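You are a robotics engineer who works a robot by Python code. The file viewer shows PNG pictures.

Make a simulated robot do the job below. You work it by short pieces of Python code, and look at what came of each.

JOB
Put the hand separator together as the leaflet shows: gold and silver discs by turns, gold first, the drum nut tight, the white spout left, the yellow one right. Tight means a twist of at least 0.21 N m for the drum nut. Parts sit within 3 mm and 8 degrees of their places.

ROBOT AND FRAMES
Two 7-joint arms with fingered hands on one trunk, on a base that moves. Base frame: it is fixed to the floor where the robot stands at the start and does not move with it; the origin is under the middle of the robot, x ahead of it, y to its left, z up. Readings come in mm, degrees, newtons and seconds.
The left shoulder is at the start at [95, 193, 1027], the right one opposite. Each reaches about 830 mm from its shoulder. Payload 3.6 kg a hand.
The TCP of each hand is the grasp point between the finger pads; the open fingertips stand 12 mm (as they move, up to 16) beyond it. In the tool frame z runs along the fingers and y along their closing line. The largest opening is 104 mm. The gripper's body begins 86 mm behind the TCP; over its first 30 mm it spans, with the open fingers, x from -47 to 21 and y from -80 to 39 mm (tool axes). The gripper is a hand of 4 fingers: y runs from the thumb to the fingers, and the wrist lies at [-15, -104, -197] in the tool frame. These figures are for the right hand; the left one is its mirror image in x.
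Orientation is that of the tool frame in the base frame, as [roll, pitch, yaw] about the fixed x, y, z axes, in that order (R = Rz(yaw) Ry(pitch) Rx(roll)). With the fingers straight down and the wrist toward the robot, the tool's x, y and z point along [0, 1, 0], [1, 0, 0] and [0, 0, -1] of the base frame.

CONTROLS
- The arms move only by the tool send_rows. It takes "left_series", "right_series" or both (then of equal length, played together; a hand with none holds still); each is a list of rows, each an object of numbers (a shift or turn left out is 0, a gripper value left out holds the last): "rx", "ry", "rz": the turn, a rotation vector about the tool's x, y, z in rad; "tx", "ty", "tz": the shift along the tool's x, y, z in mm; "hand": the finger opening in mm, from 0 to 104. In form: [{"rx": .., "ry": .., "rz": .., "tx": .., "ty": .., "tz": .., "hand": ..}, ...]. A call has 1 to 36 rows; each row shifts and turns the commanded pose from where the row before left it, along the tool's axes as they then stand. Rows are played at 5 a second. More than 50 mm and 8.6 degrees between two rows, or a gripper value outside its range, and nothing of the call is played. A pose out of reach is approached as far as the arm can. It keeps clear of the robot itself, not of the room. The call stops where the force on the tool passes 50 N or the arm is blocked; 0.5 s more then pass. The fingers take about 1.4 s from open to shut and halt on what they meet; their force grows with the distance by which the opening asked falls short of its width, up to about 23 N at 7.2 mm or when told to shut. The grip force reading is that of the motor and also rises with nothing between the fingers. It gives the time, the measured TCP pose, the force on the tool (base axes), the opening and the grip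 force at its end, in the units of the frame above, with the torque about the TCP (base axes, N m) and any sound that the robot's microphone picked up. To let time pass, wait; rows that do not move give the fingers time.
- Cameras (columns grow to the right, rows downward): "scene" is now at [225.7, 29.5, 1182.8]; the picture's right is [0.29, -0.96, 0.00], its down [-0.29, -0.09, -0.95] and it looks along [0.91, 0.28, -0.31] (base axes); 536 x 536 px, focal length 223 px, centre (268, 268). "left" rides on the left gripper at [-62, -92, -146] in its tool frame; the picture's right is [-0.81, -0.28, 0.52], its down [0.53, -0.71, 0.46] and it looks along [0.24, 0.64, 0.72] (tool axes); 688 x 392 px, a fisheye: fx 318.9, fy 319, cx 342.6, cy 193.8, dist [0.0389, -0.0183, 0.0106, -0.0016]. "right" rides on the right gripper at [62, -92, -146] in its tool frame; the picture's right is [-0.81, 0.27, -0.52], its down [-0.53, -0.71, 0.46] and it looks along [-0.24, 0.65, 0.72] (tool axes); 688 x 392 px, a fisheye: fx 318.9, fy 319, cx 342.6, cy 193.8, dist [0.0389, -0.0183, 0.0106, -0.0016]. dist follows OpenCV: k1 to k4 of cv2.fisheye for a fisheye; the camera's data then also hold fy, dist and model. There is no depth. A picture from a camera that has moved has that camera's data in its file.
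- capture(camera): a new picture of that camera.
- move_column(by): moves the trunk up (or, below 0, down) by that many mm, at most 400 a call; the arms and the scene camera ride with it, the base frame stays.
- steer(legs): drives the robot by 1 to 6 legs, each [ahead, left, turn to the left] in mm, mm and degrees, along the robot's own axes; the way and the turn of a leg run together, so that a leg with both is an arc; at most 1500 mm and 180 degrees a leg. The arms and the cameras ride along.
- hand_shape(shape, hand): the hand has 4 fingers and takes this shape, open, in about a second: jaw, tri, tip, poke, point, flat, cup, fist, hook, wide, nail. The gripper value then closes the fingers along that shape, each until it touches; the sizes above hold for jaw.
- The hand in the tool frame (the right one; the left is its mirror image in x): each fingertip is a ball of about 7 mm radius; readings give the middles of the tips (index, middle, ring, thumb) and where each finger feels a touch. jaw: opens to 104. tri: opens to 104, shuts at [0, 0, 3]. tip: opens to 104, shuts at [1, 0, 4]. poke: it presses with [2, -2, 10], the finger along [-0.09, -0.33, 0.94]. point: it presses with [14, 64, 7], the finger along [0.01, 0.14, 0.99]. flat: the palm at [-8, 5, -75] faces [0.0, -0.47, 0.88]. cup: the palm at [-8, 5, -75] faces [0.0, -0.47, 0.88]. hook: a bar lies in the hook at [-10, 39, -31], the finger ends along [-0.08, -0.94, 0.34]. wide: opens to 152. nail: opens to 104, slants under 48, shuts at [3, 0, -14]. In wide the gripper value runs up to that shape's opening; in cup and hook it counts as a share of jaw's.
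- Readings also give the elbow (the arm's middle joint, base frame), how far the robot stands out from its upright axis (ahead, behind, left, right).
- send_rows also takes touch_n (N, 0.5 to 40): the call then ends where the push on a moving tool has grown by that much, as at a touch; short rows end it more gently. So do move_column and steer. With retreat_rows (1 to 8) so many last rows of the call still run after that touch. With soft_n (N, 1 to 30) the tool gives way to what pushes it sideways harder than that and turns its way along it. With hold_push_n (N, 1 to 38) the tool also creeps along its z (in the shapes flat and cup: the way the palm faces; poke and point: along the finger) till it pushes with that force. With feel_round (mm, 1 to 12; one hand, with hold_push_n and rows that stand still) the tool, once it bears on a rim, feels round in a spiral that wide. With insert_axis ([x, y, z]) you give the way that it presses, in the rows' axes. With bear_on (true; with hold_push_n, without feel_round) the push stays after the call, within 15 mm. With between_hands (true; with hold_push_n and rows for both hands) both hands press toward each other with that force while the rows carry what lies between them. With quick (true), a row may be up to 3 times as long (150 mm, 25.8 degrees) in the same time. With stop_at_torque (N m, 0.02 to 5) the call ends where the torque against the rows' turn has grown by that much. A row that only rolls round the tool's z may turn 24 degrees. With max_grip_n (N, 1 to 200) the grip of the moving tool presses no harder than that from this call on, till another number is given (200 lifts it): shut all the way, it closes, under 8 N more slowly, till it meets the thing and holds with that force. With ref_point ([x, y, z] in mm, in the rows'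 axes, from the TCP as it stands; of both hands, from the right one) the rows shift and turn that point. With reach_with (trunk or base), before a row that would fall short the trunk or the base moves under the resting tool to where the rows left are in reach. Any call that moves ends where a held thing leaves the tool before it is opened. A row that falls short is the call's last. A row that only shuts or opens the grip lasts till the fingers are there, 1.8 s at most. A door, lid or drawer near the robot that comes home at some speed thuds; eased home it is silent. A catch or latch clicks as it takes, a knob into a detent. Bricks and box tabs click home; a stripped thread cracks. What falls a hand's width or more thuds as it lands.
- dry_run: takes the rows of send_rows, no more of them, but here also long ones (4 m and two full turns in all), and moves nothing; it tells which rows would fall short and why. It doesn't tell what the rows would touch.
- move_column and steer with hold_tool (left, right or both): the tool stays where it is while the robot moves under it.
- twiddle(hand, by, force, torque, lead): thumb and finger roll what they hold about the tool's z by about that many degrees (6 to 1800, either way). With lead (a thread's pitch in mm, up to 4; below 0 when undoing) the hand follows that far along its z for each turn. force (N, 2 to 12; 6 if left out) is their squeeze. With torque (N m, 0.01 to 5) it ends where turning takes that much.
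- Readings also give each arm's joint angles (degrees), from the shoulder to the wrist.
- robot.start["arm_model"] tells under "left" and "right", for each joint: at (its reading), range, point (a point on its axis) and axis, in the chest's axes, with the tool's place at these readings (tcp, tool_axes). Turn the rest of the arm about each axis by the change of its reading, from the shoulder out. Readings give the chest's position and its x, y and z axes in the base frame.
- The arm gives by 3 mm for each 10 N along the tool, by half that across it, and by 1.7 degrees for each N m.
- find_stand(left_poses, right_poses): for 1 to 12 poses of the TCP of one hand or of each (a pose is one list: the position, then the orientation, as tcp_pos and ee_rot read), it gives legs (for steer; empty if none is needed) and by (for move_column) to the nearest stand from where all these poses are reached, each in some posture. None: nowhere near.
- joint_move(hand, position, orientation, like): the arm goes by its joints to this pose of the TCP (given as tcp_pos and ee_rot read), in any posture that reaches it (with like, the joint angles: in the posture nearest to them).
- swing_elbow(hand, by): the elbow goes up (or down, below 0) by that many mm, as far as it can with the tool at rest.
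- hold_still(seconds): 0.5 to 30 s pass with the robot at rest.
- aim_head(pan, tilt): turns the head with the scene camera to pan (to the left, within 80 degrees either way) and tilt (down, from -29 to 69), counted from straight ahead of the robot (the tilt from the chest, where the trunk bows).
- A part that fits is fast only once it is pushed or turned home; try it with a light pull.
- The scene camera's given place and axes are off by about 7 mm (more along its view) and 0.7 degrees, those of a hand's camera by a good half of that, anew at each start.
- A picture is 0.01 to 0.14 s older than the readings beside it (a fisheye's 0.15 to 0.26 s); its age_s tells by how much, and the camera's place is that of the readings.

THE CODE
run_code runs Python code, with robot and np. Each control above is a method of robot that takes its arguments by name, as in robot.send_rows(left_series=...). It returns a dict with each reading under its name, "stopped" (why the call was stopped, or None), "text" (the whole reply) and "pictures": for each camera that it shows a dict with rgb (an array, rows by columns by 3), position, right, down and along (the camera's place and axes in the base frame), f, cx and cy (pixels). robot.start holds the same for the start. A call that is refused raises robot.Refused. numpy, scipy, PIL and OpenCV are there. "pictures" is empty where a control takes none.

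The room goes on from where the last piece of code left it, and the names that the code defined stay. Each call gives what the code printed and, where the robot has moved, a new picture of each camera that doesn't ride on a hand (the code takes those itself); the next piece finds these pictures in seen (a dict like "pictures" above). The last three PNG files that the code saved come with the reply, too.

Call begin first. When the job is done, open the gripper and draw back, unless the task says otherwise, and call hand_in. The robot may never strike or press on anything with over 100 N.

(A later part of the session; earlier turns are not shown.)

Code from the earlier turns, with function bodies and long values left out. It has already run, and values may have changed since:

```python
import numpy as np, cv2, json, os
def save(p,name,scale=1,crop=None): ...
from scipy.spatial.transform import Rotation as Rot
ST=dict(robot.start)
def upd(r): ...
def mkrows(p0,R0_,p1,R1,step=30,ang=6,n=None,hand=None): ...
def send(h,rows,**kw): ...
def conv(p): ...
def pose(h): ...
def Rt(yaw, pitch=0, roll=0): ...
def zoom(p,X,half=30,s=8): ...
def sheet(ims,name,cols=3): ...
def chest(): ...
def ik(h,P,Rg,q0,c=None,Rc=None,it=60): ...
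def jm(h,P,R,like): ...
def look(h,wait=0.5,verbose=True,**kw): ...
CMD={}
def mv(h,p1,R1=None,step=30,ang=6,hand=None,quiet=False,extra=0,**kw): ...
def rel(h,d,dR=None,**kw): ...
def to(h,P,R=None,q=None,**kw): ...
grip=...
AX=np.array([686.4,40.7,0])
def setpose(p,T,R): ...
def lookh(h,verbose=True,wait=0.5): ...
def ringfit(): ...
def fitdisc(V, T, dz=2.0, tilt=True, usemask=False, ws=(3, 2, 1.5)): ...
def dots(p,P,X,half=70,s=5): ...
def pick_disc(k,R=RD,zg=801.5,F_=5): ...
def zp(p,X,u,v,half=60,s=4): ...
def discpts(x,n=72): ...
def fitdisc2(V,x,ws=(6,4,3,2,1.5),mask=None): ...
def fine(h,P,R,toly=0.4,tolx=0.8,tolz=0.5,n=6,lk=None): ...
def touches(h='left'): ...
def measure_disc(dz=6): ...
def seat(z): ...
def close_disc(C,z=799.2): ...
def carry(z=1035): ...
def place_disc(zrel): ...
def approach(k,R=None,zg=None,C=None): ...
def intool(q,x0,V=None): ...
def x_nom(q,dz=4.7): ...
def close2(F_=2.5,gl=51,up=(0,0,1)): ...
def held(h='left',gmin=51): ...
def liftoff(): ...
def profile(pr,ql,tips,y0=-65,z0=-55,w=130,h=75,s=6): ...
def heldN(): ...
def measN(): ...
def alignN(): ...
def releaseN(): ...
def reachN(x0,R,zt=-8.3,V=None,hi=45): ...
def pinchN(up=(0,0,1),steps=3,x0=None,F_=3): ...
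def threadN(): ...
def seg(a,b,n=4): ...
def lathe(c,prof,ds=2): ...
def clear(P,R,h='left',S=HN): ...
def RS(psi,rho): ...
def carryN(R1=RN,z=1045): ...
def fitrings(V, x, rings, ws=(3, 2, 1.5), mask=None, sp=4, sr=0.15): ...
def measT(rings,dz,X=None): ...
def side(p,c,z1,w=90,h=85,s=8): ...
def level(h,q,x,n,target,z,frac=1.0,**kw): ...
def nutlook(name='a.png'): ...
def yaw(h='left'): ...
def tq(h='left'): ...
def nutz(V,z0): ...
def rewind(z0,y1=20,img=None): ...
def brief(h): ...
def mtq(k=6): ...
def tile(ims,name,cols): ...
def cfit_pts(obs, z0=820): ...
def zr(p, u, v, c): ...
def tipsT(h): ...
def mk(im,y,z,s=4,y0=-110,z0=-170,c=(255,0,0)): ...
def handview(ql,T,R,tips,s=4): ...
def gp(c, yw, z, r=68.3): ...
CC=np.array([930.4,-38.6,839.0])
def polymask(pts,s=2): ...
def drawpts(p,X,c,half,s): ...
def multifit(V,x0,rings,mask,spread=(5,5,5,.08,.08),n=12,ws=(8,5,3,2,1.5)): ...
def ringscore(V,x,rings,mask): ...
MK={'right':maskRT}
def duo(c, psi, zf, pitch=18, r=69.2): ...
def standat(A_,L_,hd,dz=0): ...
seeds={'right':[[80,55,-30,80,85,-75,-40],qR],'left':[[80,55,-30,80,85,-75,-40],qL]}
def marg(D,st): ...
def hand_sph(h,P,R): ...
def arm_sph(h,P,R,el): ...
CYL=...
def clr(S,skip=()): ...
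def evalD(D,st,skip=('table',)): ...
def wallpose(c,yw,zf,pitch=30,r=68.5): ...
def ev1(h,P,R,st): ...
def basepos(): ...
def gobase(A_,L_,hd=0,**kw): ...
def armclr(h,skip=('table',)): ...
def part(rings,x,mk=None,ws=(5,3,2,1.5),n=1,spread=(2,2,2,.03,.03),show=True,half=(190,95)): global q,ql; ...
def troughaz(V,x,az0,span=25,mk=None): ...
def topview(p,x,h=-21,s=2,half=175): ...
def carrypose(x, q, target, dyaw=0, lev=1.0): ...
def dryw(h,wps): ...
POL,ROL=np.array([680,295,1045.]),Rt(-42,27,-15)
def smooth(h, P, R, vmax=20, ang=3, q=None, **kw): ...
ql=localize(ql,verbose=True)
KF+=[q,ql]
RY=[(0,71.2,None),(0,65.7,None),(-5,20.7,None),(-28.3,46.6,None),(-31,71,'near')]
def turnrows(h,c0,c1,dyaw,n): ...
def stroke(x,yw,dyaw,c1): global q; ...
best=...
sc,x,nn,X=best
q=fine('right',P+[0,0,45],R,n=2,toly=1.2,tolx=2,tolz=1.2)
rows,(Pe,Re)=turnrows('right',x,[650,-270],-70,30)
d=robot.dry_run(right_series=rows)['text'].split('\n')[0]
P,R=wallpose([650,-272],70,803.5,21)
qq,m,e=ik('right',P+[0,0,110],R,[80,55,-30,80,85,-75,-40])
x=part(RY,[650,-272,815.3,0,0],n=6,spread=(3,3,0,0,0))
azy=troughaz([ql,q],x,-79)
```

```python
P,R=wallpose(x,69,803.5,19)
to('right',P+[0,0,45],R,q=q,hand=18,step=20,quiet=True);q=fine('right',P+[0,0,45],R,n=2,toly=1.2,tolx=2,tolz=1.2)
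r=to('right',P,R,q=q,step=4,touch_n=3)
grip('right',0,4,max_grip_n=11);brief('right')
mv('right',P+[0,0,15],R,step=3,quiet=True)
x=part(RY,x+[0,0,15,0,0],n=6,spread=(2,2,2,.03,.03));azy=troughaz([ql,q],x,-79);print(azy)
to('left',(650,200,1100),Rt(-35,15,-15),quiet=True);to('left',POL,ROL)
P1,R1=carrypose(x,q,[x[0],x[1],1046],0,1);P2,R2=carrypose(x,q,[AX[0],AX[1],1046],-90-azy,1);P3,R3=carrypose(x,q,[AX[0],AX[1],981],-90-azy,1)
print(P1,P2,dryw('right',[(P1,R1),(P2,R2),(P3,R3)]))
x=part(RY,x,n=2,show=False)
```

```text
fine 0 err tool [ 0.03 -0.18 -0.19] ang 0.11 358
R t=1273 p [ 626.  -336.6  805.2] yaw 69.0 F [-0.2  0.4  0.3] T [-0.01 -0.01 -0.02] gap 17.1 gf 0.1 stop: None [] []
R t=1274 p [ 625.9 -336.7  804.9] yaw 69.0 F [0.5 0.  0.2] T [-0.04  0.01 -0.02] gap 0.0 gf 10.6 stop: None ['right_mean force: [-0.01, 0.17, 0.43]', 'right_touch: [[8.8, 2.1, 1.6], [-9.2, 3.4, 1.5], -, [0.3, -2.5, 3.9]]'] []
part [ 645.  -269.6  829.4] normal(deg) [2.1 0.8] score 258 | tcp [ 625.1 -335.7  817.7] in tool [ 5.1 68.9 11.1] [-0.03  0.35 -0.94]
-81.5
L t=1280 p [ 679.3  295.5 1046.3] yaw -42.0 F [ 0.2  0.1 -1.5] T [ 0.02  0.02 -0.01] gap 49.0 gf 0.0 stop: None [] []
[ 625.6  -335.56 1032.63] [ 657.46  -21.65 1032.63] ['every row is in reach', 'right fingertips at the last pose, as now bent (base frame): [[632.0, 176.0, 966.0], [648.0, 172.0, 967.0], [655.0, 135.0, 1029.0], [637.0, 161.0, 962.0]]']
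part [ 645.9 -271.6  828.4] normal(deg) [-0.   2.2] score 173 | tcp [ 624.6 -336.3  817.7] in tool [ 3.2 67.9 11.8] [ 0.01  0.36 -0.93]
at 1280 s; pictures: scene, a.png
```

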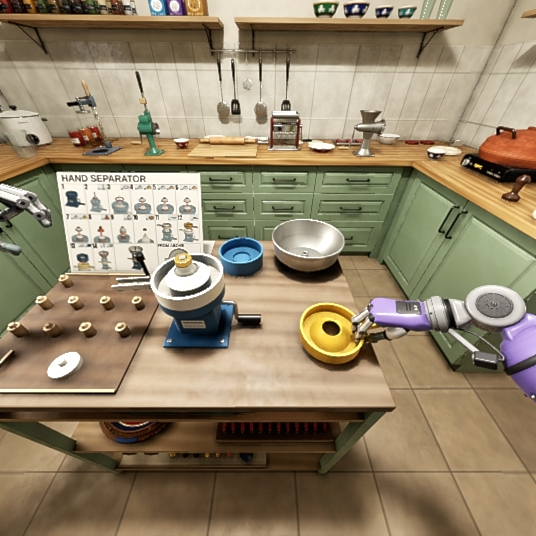

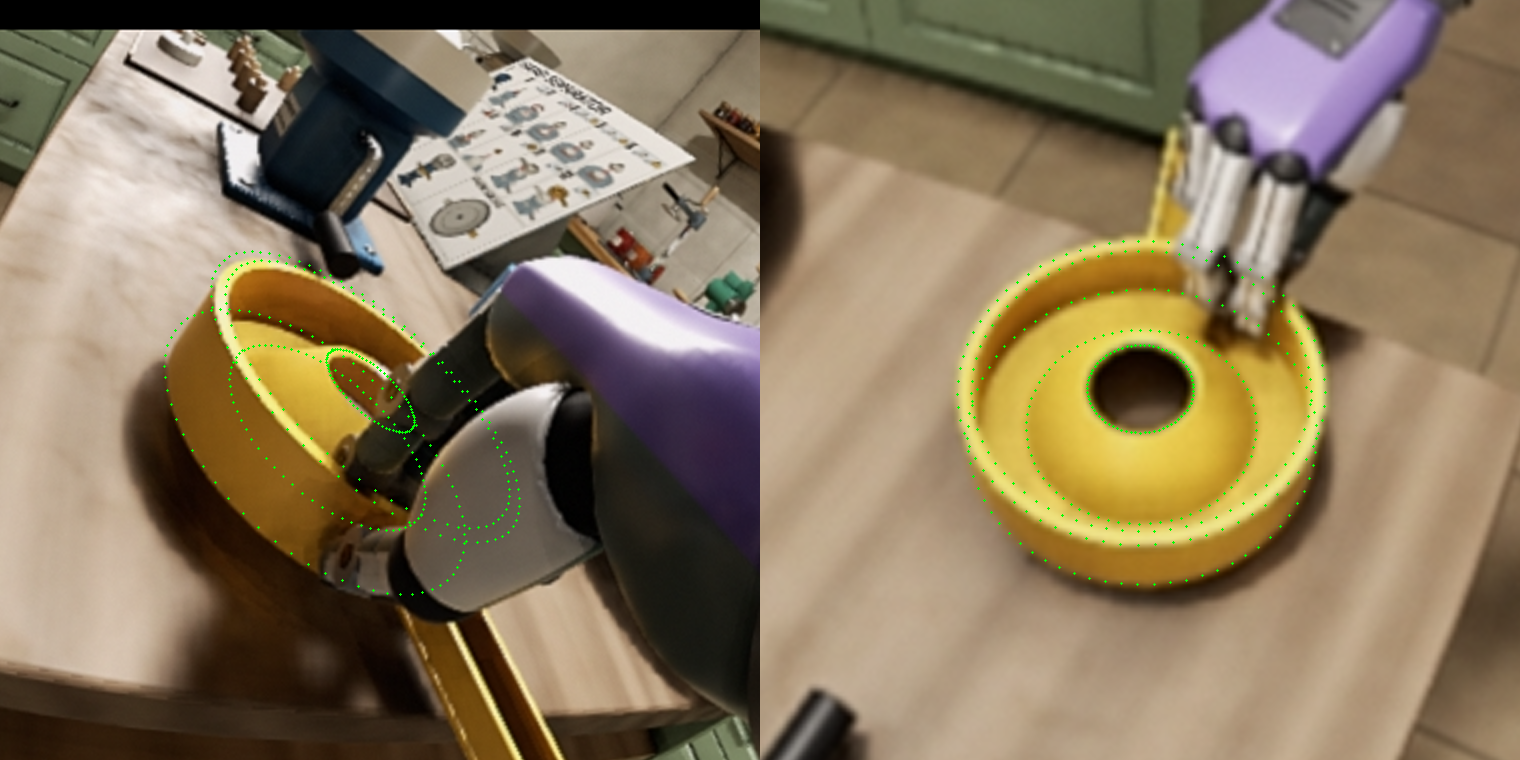

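```python
def inhand(x,q): return q['R'].T@(x[:3]-q['tcp']),q['R'].T@Rot.from_rotvec([x[3],x[4],0]).as_matrix()[:,2]
def fromhand(ih,h='right'):
    p,R=pose(h);c=p+R@ih[0];n=R@ih[1];return np.array([*c,-n[1],n[0]])
ih=inhand(x,q)
smooth('right',P1,R1,vmax=16)
x=part(RY,fromhand(ih),n=4,show=True);ih2=inhand(x,q)
if np.linalg.norm(ih2[0]-ih[0])<4 and ST['right_gripper_force']>8:
    smooth('right',P2,R2,vmax=20)
    x=part(RY,fromhand(ih2),n=5);azy=troughaz([q],x,-90);print(azy,armclr('right'))
```

```text
R t=1285 p [ 627.4 -335.4 1033.2] yaw 69.5 F [ 0.5 -0.4 -0.4] T [-0.03  0.01  0.04] gap 0.1 gf 10.9 stop: None ['right_touch: [[8.3, 3.3, 3.1], [-9.0, 2.8, 2.0], -, [0.1, -2.1, 4.5]]'] []
part [ 647.3 -271.9 1045.8] normal(deg) [-2.1  1.4] score 175 | tcp [ 626.5 -335.4 1033.1] in tool [ 3.1 67.1 10.9] [ 0.01  0.35 -0.94]
R t=1290 p [ 655.7  -22.7 1032.6] yaw 61.4 F [-0.7  0.4 -0.7] T [-0.05  0.01  0.  ] gap 0.1 gf 11.4 stop: None ['right_touch: [[9.5, 3.5, 2.3], [-8.2, 3.2, 1.7], -, [-0.4, -1.6, 4.7]]'] []
part [ 686.5   38.8 1046.1] normal(deg) [-1.5  0.5] score 202 | tcp [ 655.5  -22.3 1033. ] in tool [ 2.4 68.8 11.6] [-0.    0.34 -0.94]
-93.0 {'hous': 72}
at 1291 s; pictures: scene, a.png
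```

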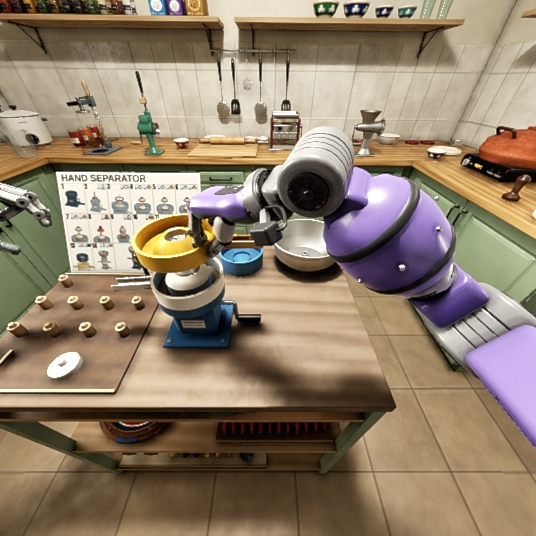

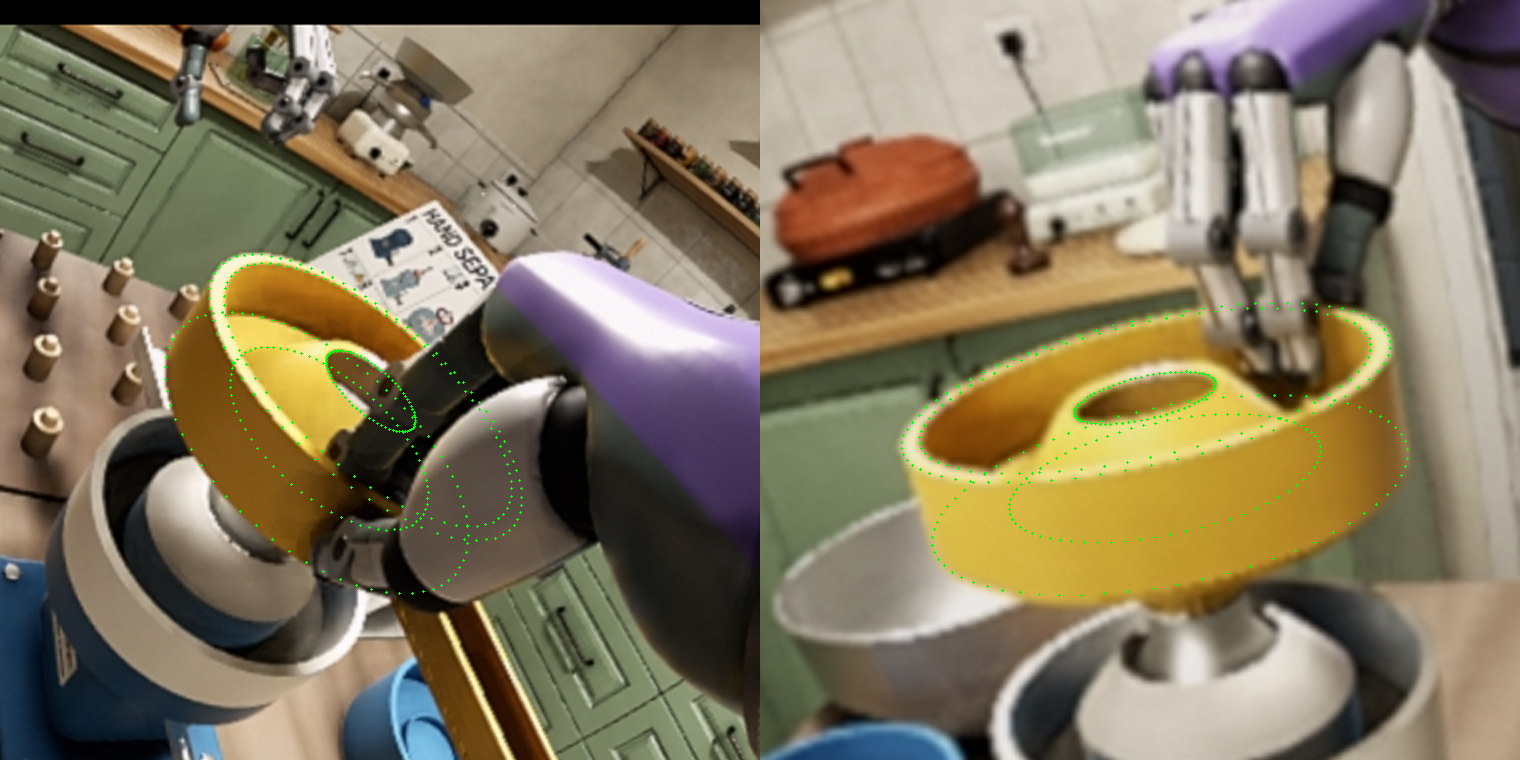

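```python
TG=np.array([686.6,39.7])
Pa,Ra=carrypose(x,q,[*TG,1004],-90-azy,0.8);smooth('right',Pa,Ra,vmax=8,ang=1.5,q=q,touch_n=4)
x=part(RY,[*TG,1004,0,0],n=5,show=False);azy=troughaz([q],x,-90);print(azy)
if np.hypot(*(x[:2]-TG))<3.5:
    Pa,Ra=carrypose(x,q,[*TG,990.5],(-90-azy)*0.7,0.7);smooth('right',Pa,Ra,vmax=4,ang=1.5,q=q,touch_n=3)
    x=part(RY,[*TG,990.5,0,0],n=5);azy=troughaz([q],x,-90);print(azy)
    for p in(q,ql): print(fitrings([p],[*TG,950.8,0,0],[(0,71.2,'near'),(-32,71,'near')],mask=MK,sr=0.002,sp=1.5,ws=(2,1.5))[0].round(2))
```

```text
R t=1294 p [659.3 -22.  993.6] yaw 63.8 F [-0.1 -0.5 -0.5] T [-0.05 -0.02  0.  ] gap 0.1 gf 11.1 stop: None ['right_touch: [[9.0, 3.2, 2.7], [-9.5, 2.7, 2.3], -, [-0.6, -2.2, 5.5]]'] []
part [ 688.4   42.  1004. ] normal(deg) [0.5 0.4] score 187 | tcp [659.3 -21.5 993.8] in tool [ 2.2 69.1 14.6] [-0.01  0.35 -0.94]
-78.0
R t=1296 p [649.4 -20.4 978.8] yaw 55.7 F [ 0.3  0.1 -1. ] T [-0.07  0.01 -0.02] gap 0.1 gf 10.8 stop: None ['right_touch: [[9.1, 1.8, 1.6], [-10.4, 2.9, 1.6], -, [-0.4, -1.4, 4.4]]'] []
part [686.   38.5 989.2] normal(deg) [1.5 0.9] score 180 | tcp [649.3 -20.2 978.7] in tool [ 2.9 68.5 14.5] [-0.03  0.38 -0.93]
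-96.5
[686.61  38.68 951.78   0.     0.  ]
[685.65  41.13 951.86   0.    -0.  ]
at 1297 s; pictures: scene, a.png
```

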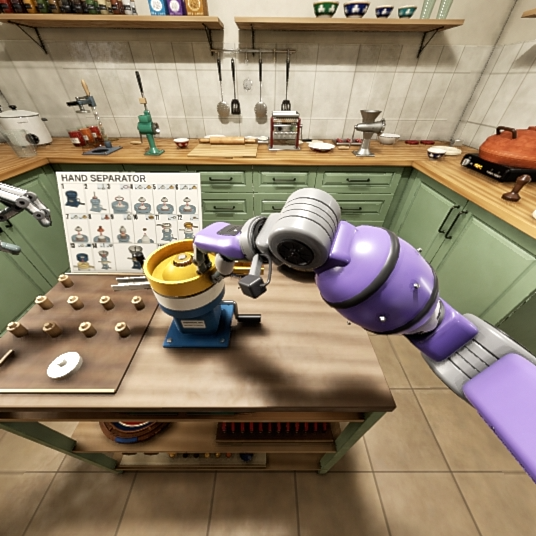

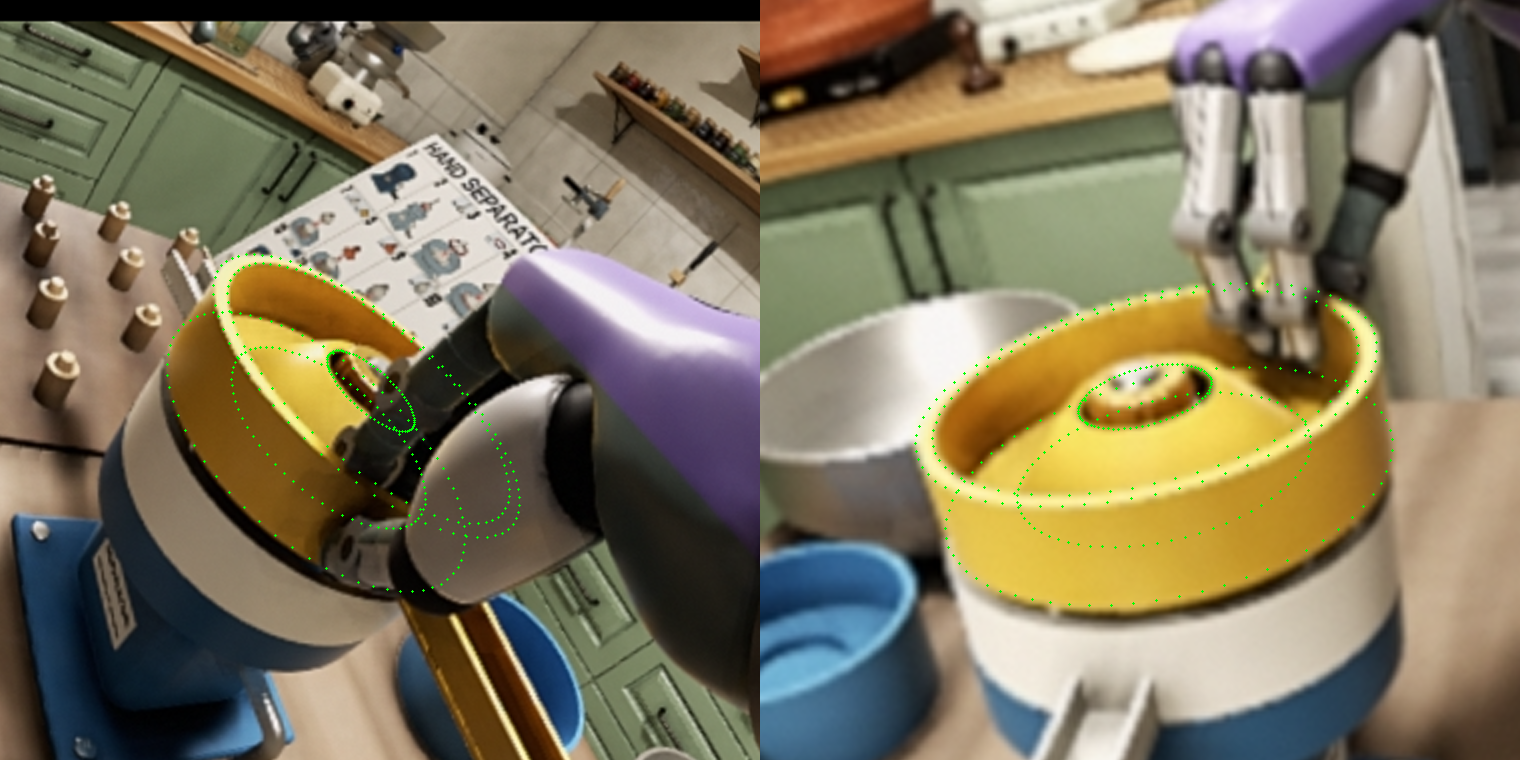

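```python
Pa,Ra=carrypose(x,q,[*TG,991],6,0.7);smooth('right',Pa,Ra,vmax=4,ang=1.5,q=q,touch_n=3)
x=part(RY,[*TG,991,0,0],n=5);azy=troughaz([q],x,-90,span=7);print(azy,'bottom',x[:2]-33*np.array([x[4],-x[3]]))
for p in(q,ql): print(fitrings([p],[*TG,950.8,0,0],[(0,71.2,'near'),(-32,71,'near')],mask=MK,sr=0.002,sp=1.5,ws=(2,1.5))[0].round(2))
ps=conv(robot.capture(camera='scene')['pictures']['scene'])
sheet([topview(q,x),topview(ps,x)],'b.png',2)
```

```text
R t=1299 p [657.3 -22.4 978.3] yaw 61.5 F [-0.5  0.3 -1.2] T [-0.06 -0.    0.02] gap 0.2 gf 11.0 stop: None ['right_touch: [[8.7, 2.1, 2.6], [-9.6, 3.7, 1.6], -, [0.4, -1.7, 4.7]]'] []
part [686.5  39.7 992.2] normal(deg) [-1.3 -0.6] score 188 | tcp [656.5 -21.6 978.6] in tool [ 3.2 68.3 13.2] [-0.01  0.36 -0.93]
-90.5 bottom [687.26  40.06]
[686.86  38.84 951.19   0.     0.  ]
[685.48  40.82 952.13   0.    -0.  ]
at 1299 s; pictures: scene, a.png, b.png
```

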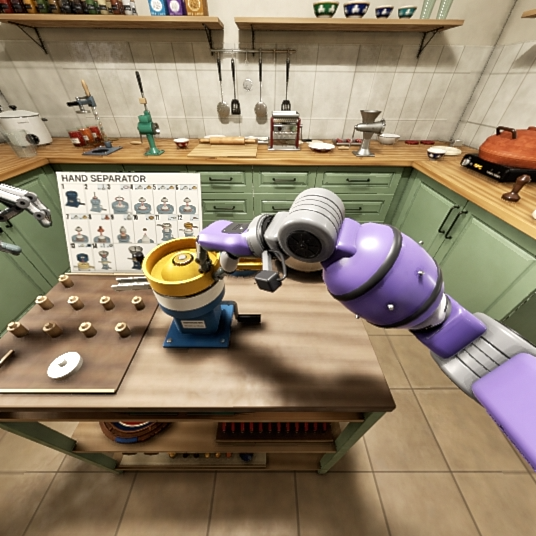

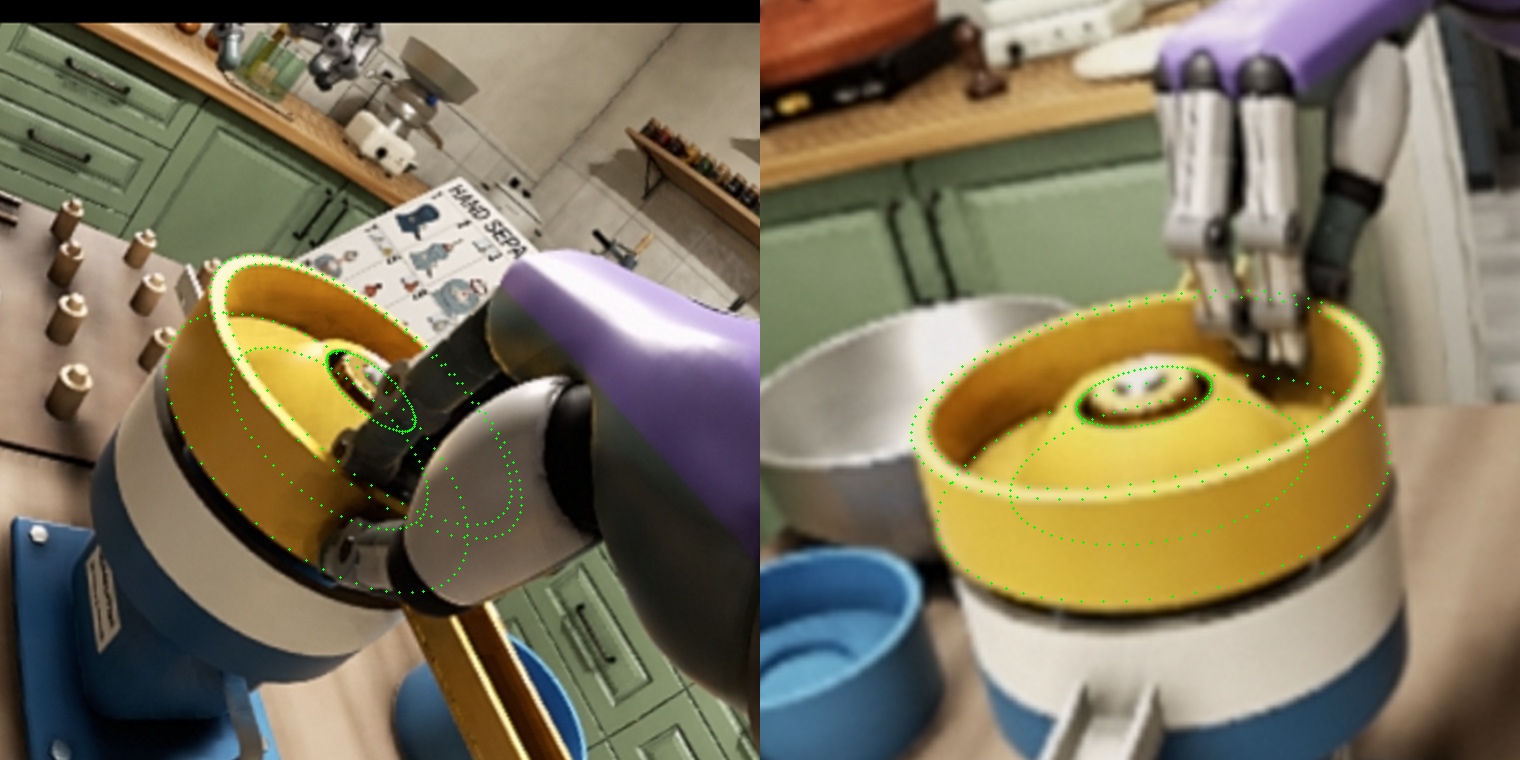

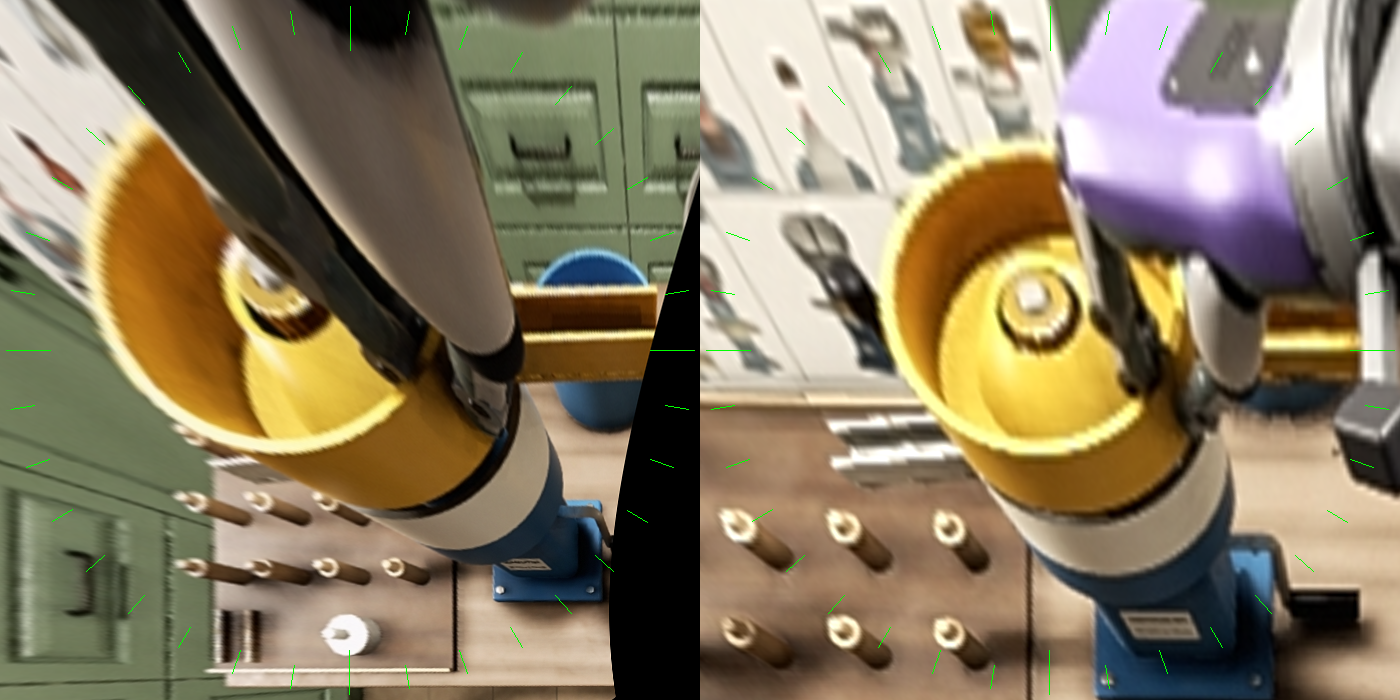

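```python
p0,R0_=CMD['right']
send('right',mkrows(p0,R0_,p0+[-0.8,0,-11],R0_,n=6),touch_n=2.5);brief('right')
x=part(RY,[*TG,983,0,0],n=5,show=False)
grip('right',6,3,max_grip_n=3);grip('right',16,3);brief('right')
x=part(RY,[*TG,983,0,0],n=5,show=False)
sheet([zoom(q,x[:3]-[0,0,30],127,3)[:760,:760],zoom(ql,x[:3]-[0,0,30],95,4)],'a.png',2)
```

```text
R t=1301 p [656.4 -21.1 969. ] yaw 61.4 F [0.9 0.3 0.8] T [-0.04  0.05  0.  ] gap 0.2 gf 11.6 stop: stopped in row 6 (right hand): the force on the tool changed by as much as was asked; the commanded pose now lies on the row's line, as far along as the tool got ['right_touch: [[9.4, 1.8, 1.3], [-9.3, 3.2, 1.9], -, [0.0, -1.5, 5.3]]'] []
part [685.3  39.2 984.6] normal(deg) [-0.6 -0.8] score 215 | tcp [655.2 -21.1 969.9] in tool [ 2.6 67.9 11.9] [-0.02  0.36 -0.93]
R t=1304 p [656.5 -21.  968.8] yaw 61.4 F [-0.2 -0.4  0.3] T [-0.01  0.03  0.  ] gap 17.7 gf 0.1 stop: None ['right_mean force: [0.04, 0.12, 0.29]'] []
part [685.8  40.  982.2] normal(deg) [ 0.2 -0. ] score 226 | tcp [655.  -21.6 969.4] in tool [ 2.7 68.5 14.3] [-0.03  0.38 -0.92]
at 1305 s; pictures: scene, a.png
```

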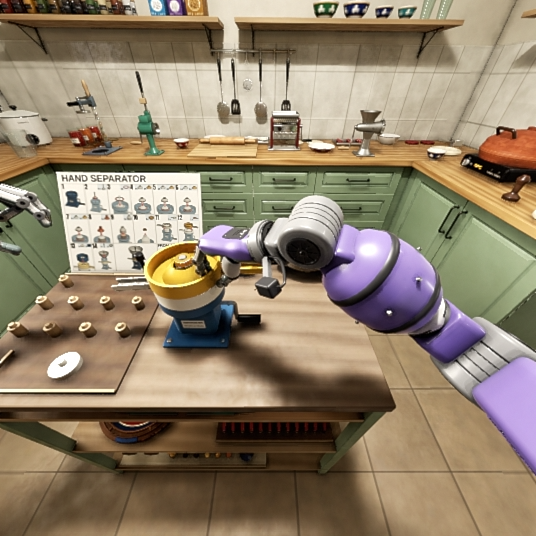

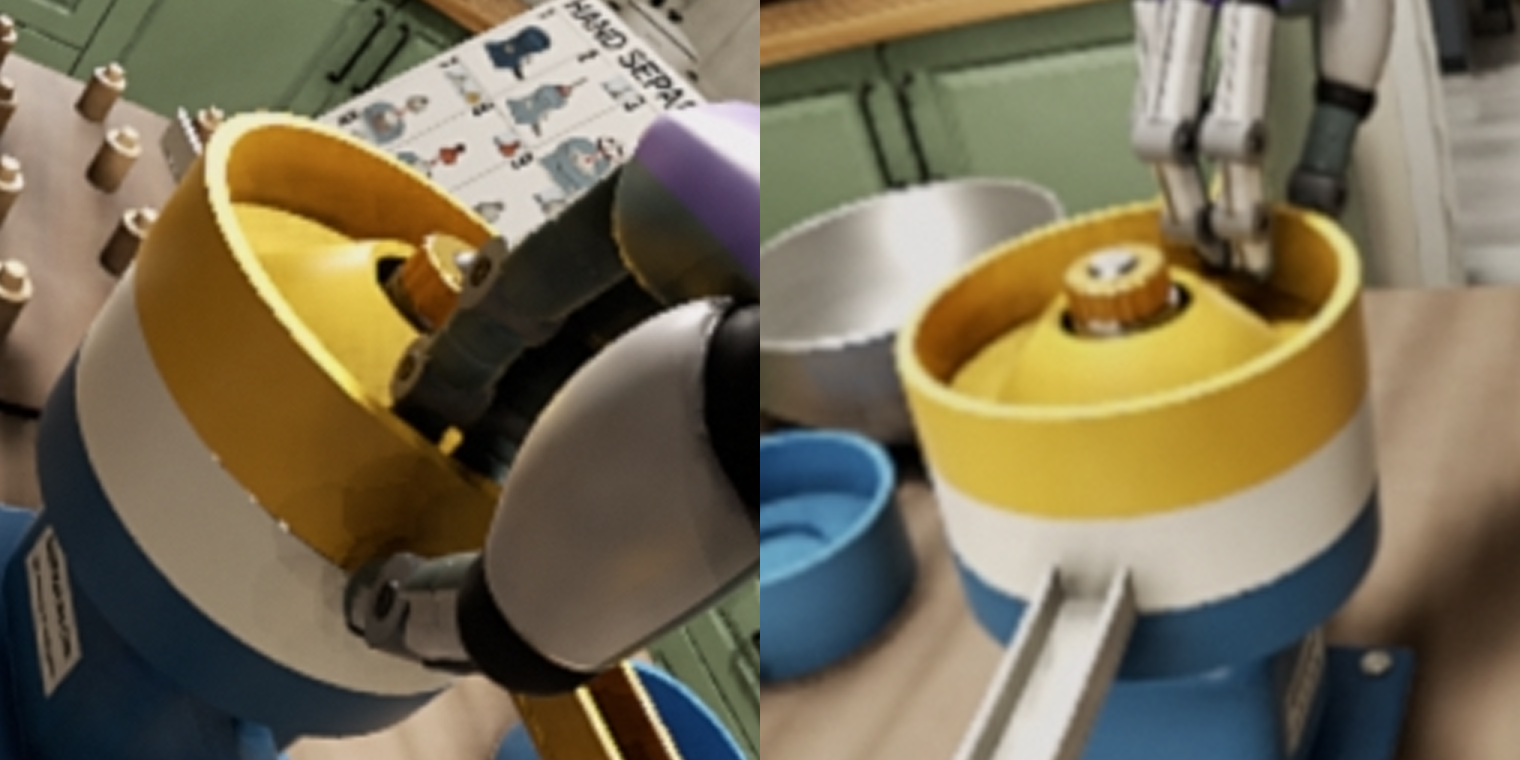

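```python
rel('right',[0,0,40],step=5,touch_n=3)
to('right',(690,-110,1110),Rt(35,5));print(armclr('right'))
x=part(RY,[*TG,982.5,0,0],n=4,show=False)
print('yellow az',troughaz([q],x,-90,span=7),'white az',troughaz([ql],np.array([*TG,950.8,0,0]),92,span=7))
sheet([topview(q,x,h=-17),topview(ql,np.array([*TG,950.8,0,0]))],'b.png',2);save(q,'a.png',2)
KF+=[q,ql]
CYL['hous']=[(*AX[:2],71,781,983),(*AX[:2],17,900,994)]
CYL['wtr']=[(686,l,14,915,938) for l in(125,145,165,185)]
CYL['ytr']=[(686,l,14,947,970) for l in(-44,-64,-84,-104)]
def ev2(h,P,R,st,skip=('table','cham')):
    qq,m,e=max((ik(h,P,R,s,*st,it=50) for s in seeds[h]),key=lambda x:x[1]);c=clr(arm_sph(h,P,R,e),skip);ks=sorted(c,key=c.get)[:2]
    return round(m),[(k,round(c[k])) for k in ks]
for A_,L_ in[(150,-125),(220,-200)]:
    st=standat(A_,L_,0)
    for yw in(30,40,50,60,70): print(A_,L_,yw,ev2('right',*wallpose(CC,yw,825,22),st))
```

```text
R t=1306 p [ 656.   -19.6 1008.4] yaw 61.4 F [ 0.3  0.2 -0.1] T [-0.    0.03  0.02] gap 17.7 gf 0.1 stop: None [] []
R t=1308 p [ 689.3 -110.5 1113.4] yaw 35.0 F [-0.  -0.7 -0.4] T [0. 0. 0.] gap 17.7 gf 0.1 stop: None [] []
{}
part [685.9  40.7 982.7] normal(deg) [-0.1  0.2] score 377 | tcp [ 690.1 -110.7 1112.9] in tool [126.5  73.5 135.8] [ 0.    0.08 -1.  ]
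yellow az -85.5 white az 92.5
150 -125 30 (35, [('ytr', -18), ('crank', 27)])
150 -125 40 (35, [('ytr', 11), ('bowl', 22)])
150 -125 50 (30, [('bowl', 10), ('ytr', 43)])
150 -125 60 (-1, [('bowl', 1), ('ytr', 79)])
150 -125 70 (-1, [('bowl', -13), ('ytr', 107)])
220 -200 30 (31, [('ytr', -18), ('crank', 27)])
220 -200 40 (34, [('ytr', 11), ('bowl', 22)])
220 -200 50 (35, [('bowl', 10), ('ytr', 43)])
220 -200 60 (31, [('bowl', 1), ('ytr', 79)])
220 -200 70 (22, [('bowl', -13), ('ytr', 117)])
at 1309 s; pictures: scene, b.png, a.png
```

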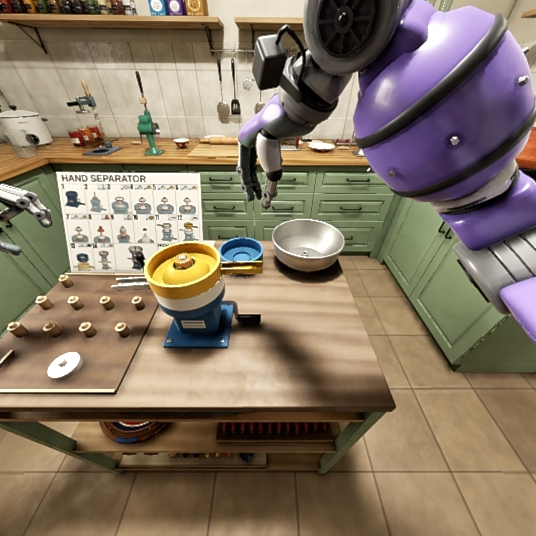

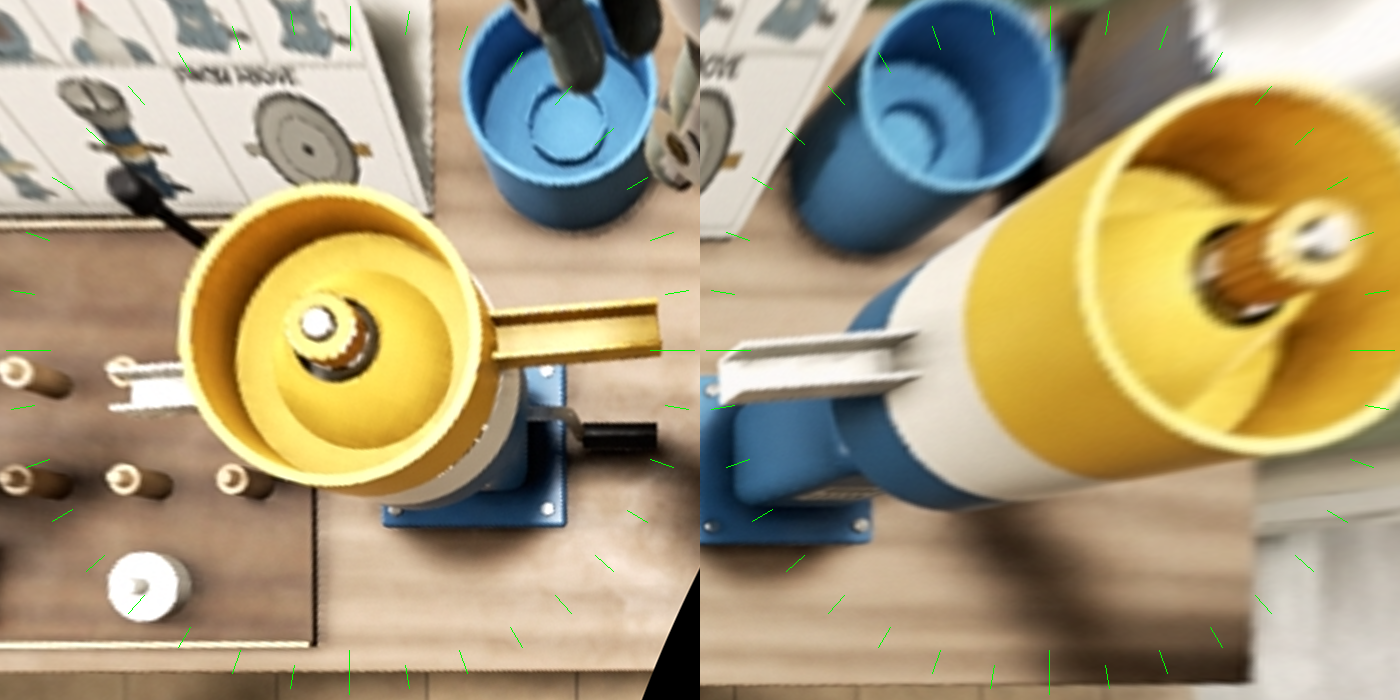

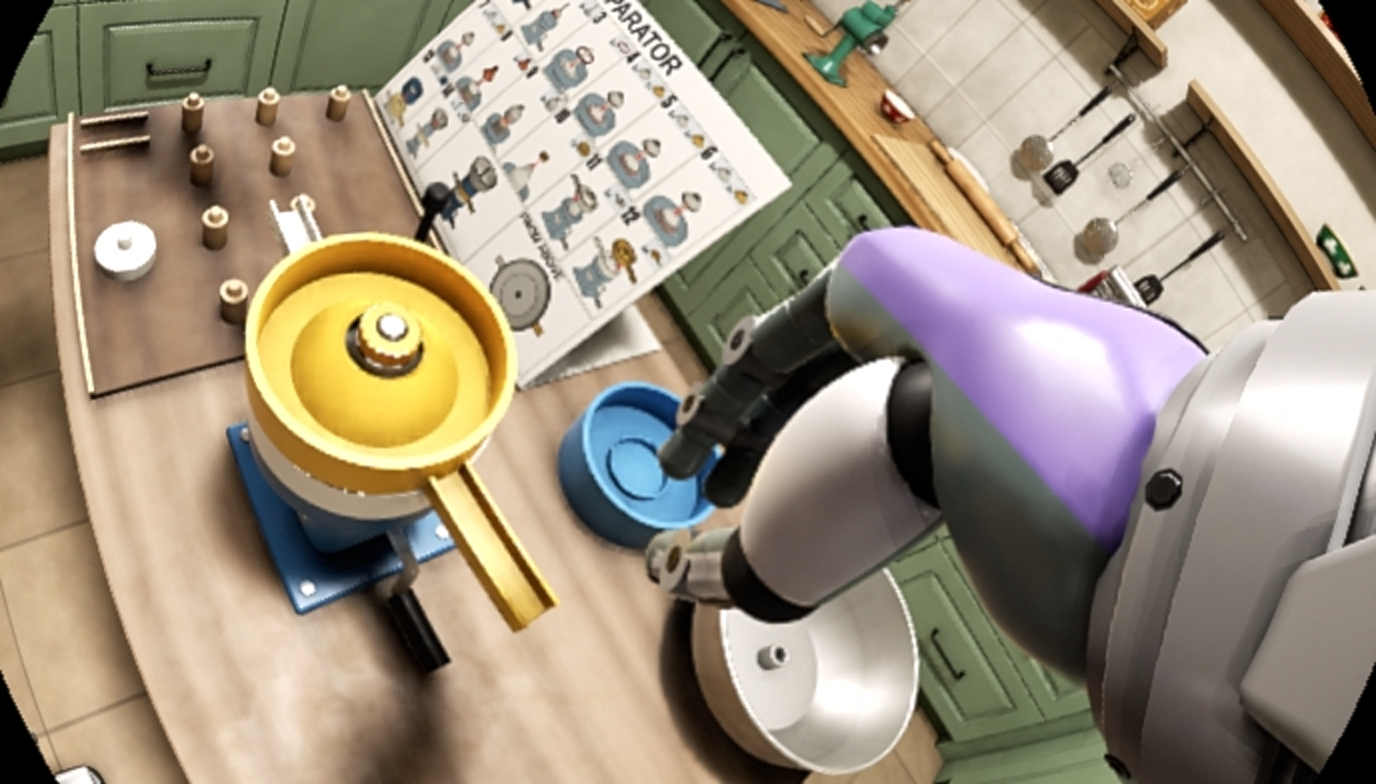

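```python
R=Rt(0,0);P=np.array([686.0,40.7-128,965.0])
print(dryw('right',[(P+[0,0,60],R),(P,R)]),clr(hand_sph('right',P,R),('ytr',)))
to('right',P+[0,0,50],R,hand=66);print(armclr('right'))
q=fine('right',P+[0,0,50],R,n=2,toly=0.7,tolx=2,tolz=1.2)
r=to('right',P,R,q=q,step=5,touch_n=2.5);q=look('right')
if not r['stopped']:
    send('right',[{'hand':float(g)} for g in(60,55,50,45,41,37,33,29,25)]+[{},{}],max_grip_n=3);brief('right');print(ST['right_fingertips'])
    q=look('right');save(q,'a.png',2)
```

```text
['every row is in reach', 'right fingertips at the last pose, as now bent (base frame): [[696.0, 124.0, 959.0], [699.0, 108.0, 960.0], [684.0, 86.0, 1018.0], [668.0, 107.0, 960.0]]'] {'hous': np.float64(45.89692270685843), 'crank': np.float64(104.0574397532086), 'cham': np.float64(197.99464043102262), 'bowl': np.float64(189.84506093415385), 'plug': np.float64(302.0766024211814), 'table': np.float64(200.0), 'wtr': np.float64(192.503324555477), 'leaf': np.float64(283.7891222919267)}
R t=1310 p [ 689.   -88.5 1013.5] yaw -0.0 F [ 0.3 -0.2 -0.2] T [-0.01  0.01  0.01] gap 64.0 gf 0.1 stop: None [] []
{'hous': 74, 'ytr': 64}
  fine 0 err tool [ 0.43 -2.49 -2.09] ang 0.46 2048
  fine 1 err tool [-0.42  0.22 -1.03] ang 0.32 2033
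R t=1314 p [686.3 -85.8 964.1] yaw 0.0 F [-0.2 -0.3  0.4] T [ 0.01 -0.01  0.04] gap 64.0 gf 0.0 stop: None [] []
loc [685.19 -84.64 964.9 ] z [-0.  0. -1.] corr [-0.33  0.46  0.69  0.07  0.02  0.02] n 1451 med 0.15 sd [0.12 0.13 0.07]
R t=1320 p [686.3 -85.9 964.4] yaw -0.0 F [ 0.3 -0.2  0.2] T [ 0.   -0.02 -0.01] gap 26.6 gf 0.1 stop: None ['right_mean force: [-0.03, -0.03, -0.18]'] []
[[8.9, 19.6, 3.2], [-9.5, 20.4, 3.5], [-25.2, -6.6, -55.2], [-0.2, -21.0, 2.3]]
loc [685.31 -84.73 964.95] z [-0.  0. -1.] corr [-0.24  0.45  0.63  0.07 -0.01  0.01] n 1344 med 0.15 sd [0.11 0.12 0.07]
at 1320 s; pictures: scene, a.png
```

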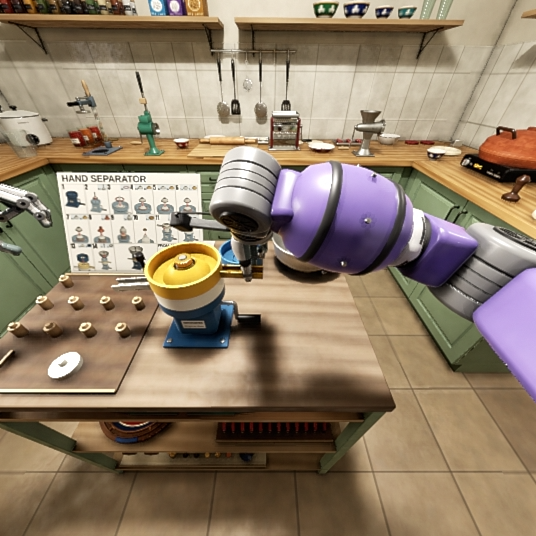

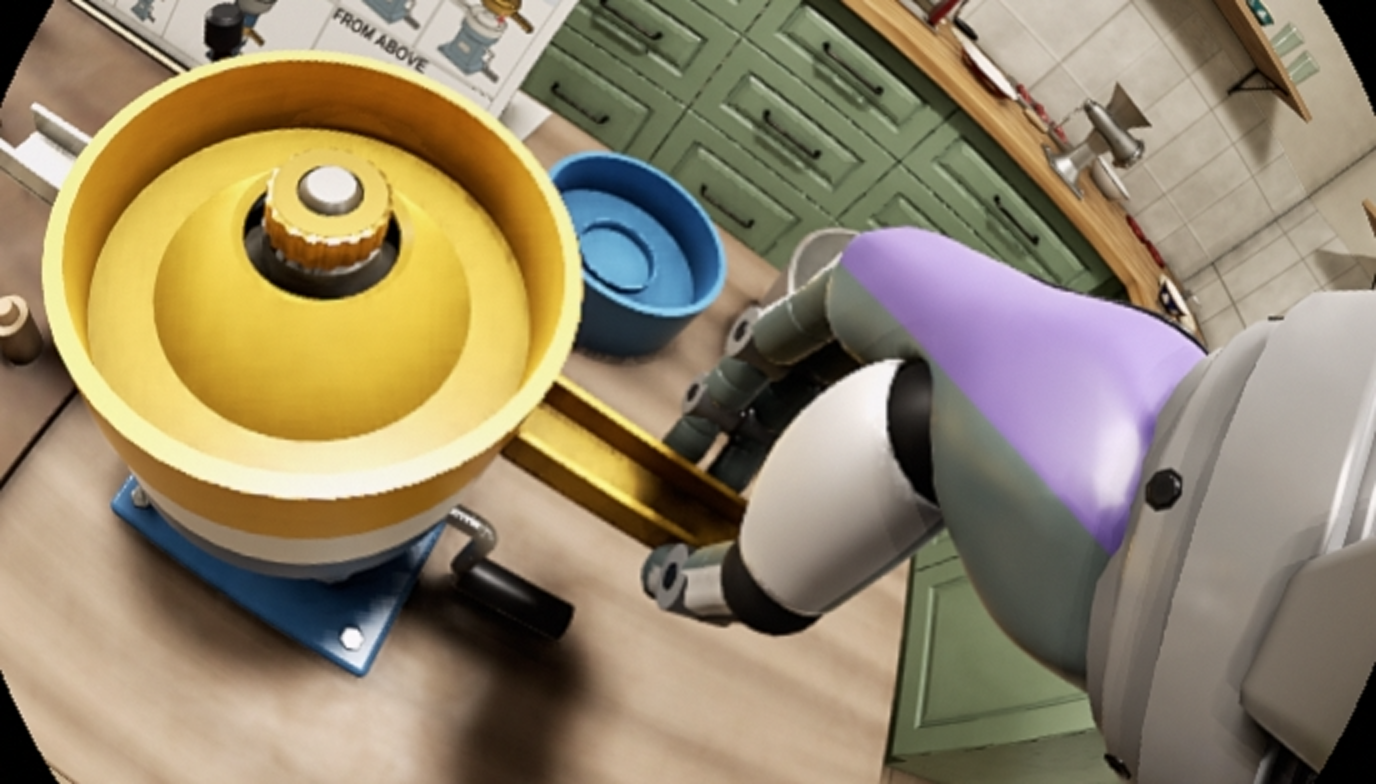

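```python
grip('right',45,3);rel('right',[0,0,40],step=8,touch_n=3,quiet=True)
to('right',(690,-110,1110),Rt(35,5));q=look('right');ql=look('left')
x=multifit([q,ql],[*TG,982.5,0,0],RY,MK,n=2,spread=(1,1,1,0,0),ws=(3,2,1.5))[1];print(x.round(2))
print('yellow az',troughaz([q],x,-90,span=7),'white az',troughaz([ql],np.array([*TG,950.8,0,0]),92,span=7))
sheet([topview(q,x,h=-17),topview(ql,np.array([*TG,950.8,0,0]))],'b.png',2)
st=standat(*basepos())
for pit in(16,22):
  for yw in(42,46,50): print(pit,yw,ev2('right',*wallpose(CC,yw,825,pit),st))
P,R=wallpose(CC,46,825,22);print(dryw('right',[(P+[0,0,220],R),(P,R)]))
S=hand_sph('right',P,R);print([round(clr(s[None])['bowl']) for s in S])
```

```text
R t=1325 p [ 689.  -111.6 1115.2] yaw 34.7 F [-0.4  0.2 -0.5] T [0.03 0.   0.03] gap 44.5 gf 0.1 stop: None [] []
loc [ 688.51 -111.42 1114.59] z [ 0.07  0.05 -1.  ] corr [-0.23 -0.56  0.09  0.09  0.07  0.13] n 1827 med 0.14 sd [0.1  0.09 0.15]
loc [ 678.62  296.46 1047.23] z [ 0.15 -0.48 -0.86] corr [-0.03  0.93  0.71 -0.01  0.13  0.01] n 747 med 0.16 sd [0.16 0.21 0.2 ]
[685.    39.19 983.32  -0.     0.  ]
yellow az -91.5 white az 92.5
16 42 (31, [('ytr', 16), ('bowl', 22)])
16 46 (29, [('bowl', 18), ('ytr', 27)])
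16 50 (26, [('bowl', 15), ('ytr', 40)])
22 42 (34, [('ytr', 17), ('bowl', 20)])
22 46 (32, [('bowl', 16), ('ytr', 29)])
22 50 (30, [('bowl', 10), ('ytr', 43)])
['every row is in reach', 'right fingertips at the last pose, as now bent (base frame): [[874.0, 196.0, 828.0], [890.0, 187.0, 828.0], [879.0, 130.0, 869.0], [857.0, 142.0, 807.0]]']
[63, 40, 20, 16, 20, 100, 102, 30, 53, 16]
at 1326 s; pictures: scene, b.png
```

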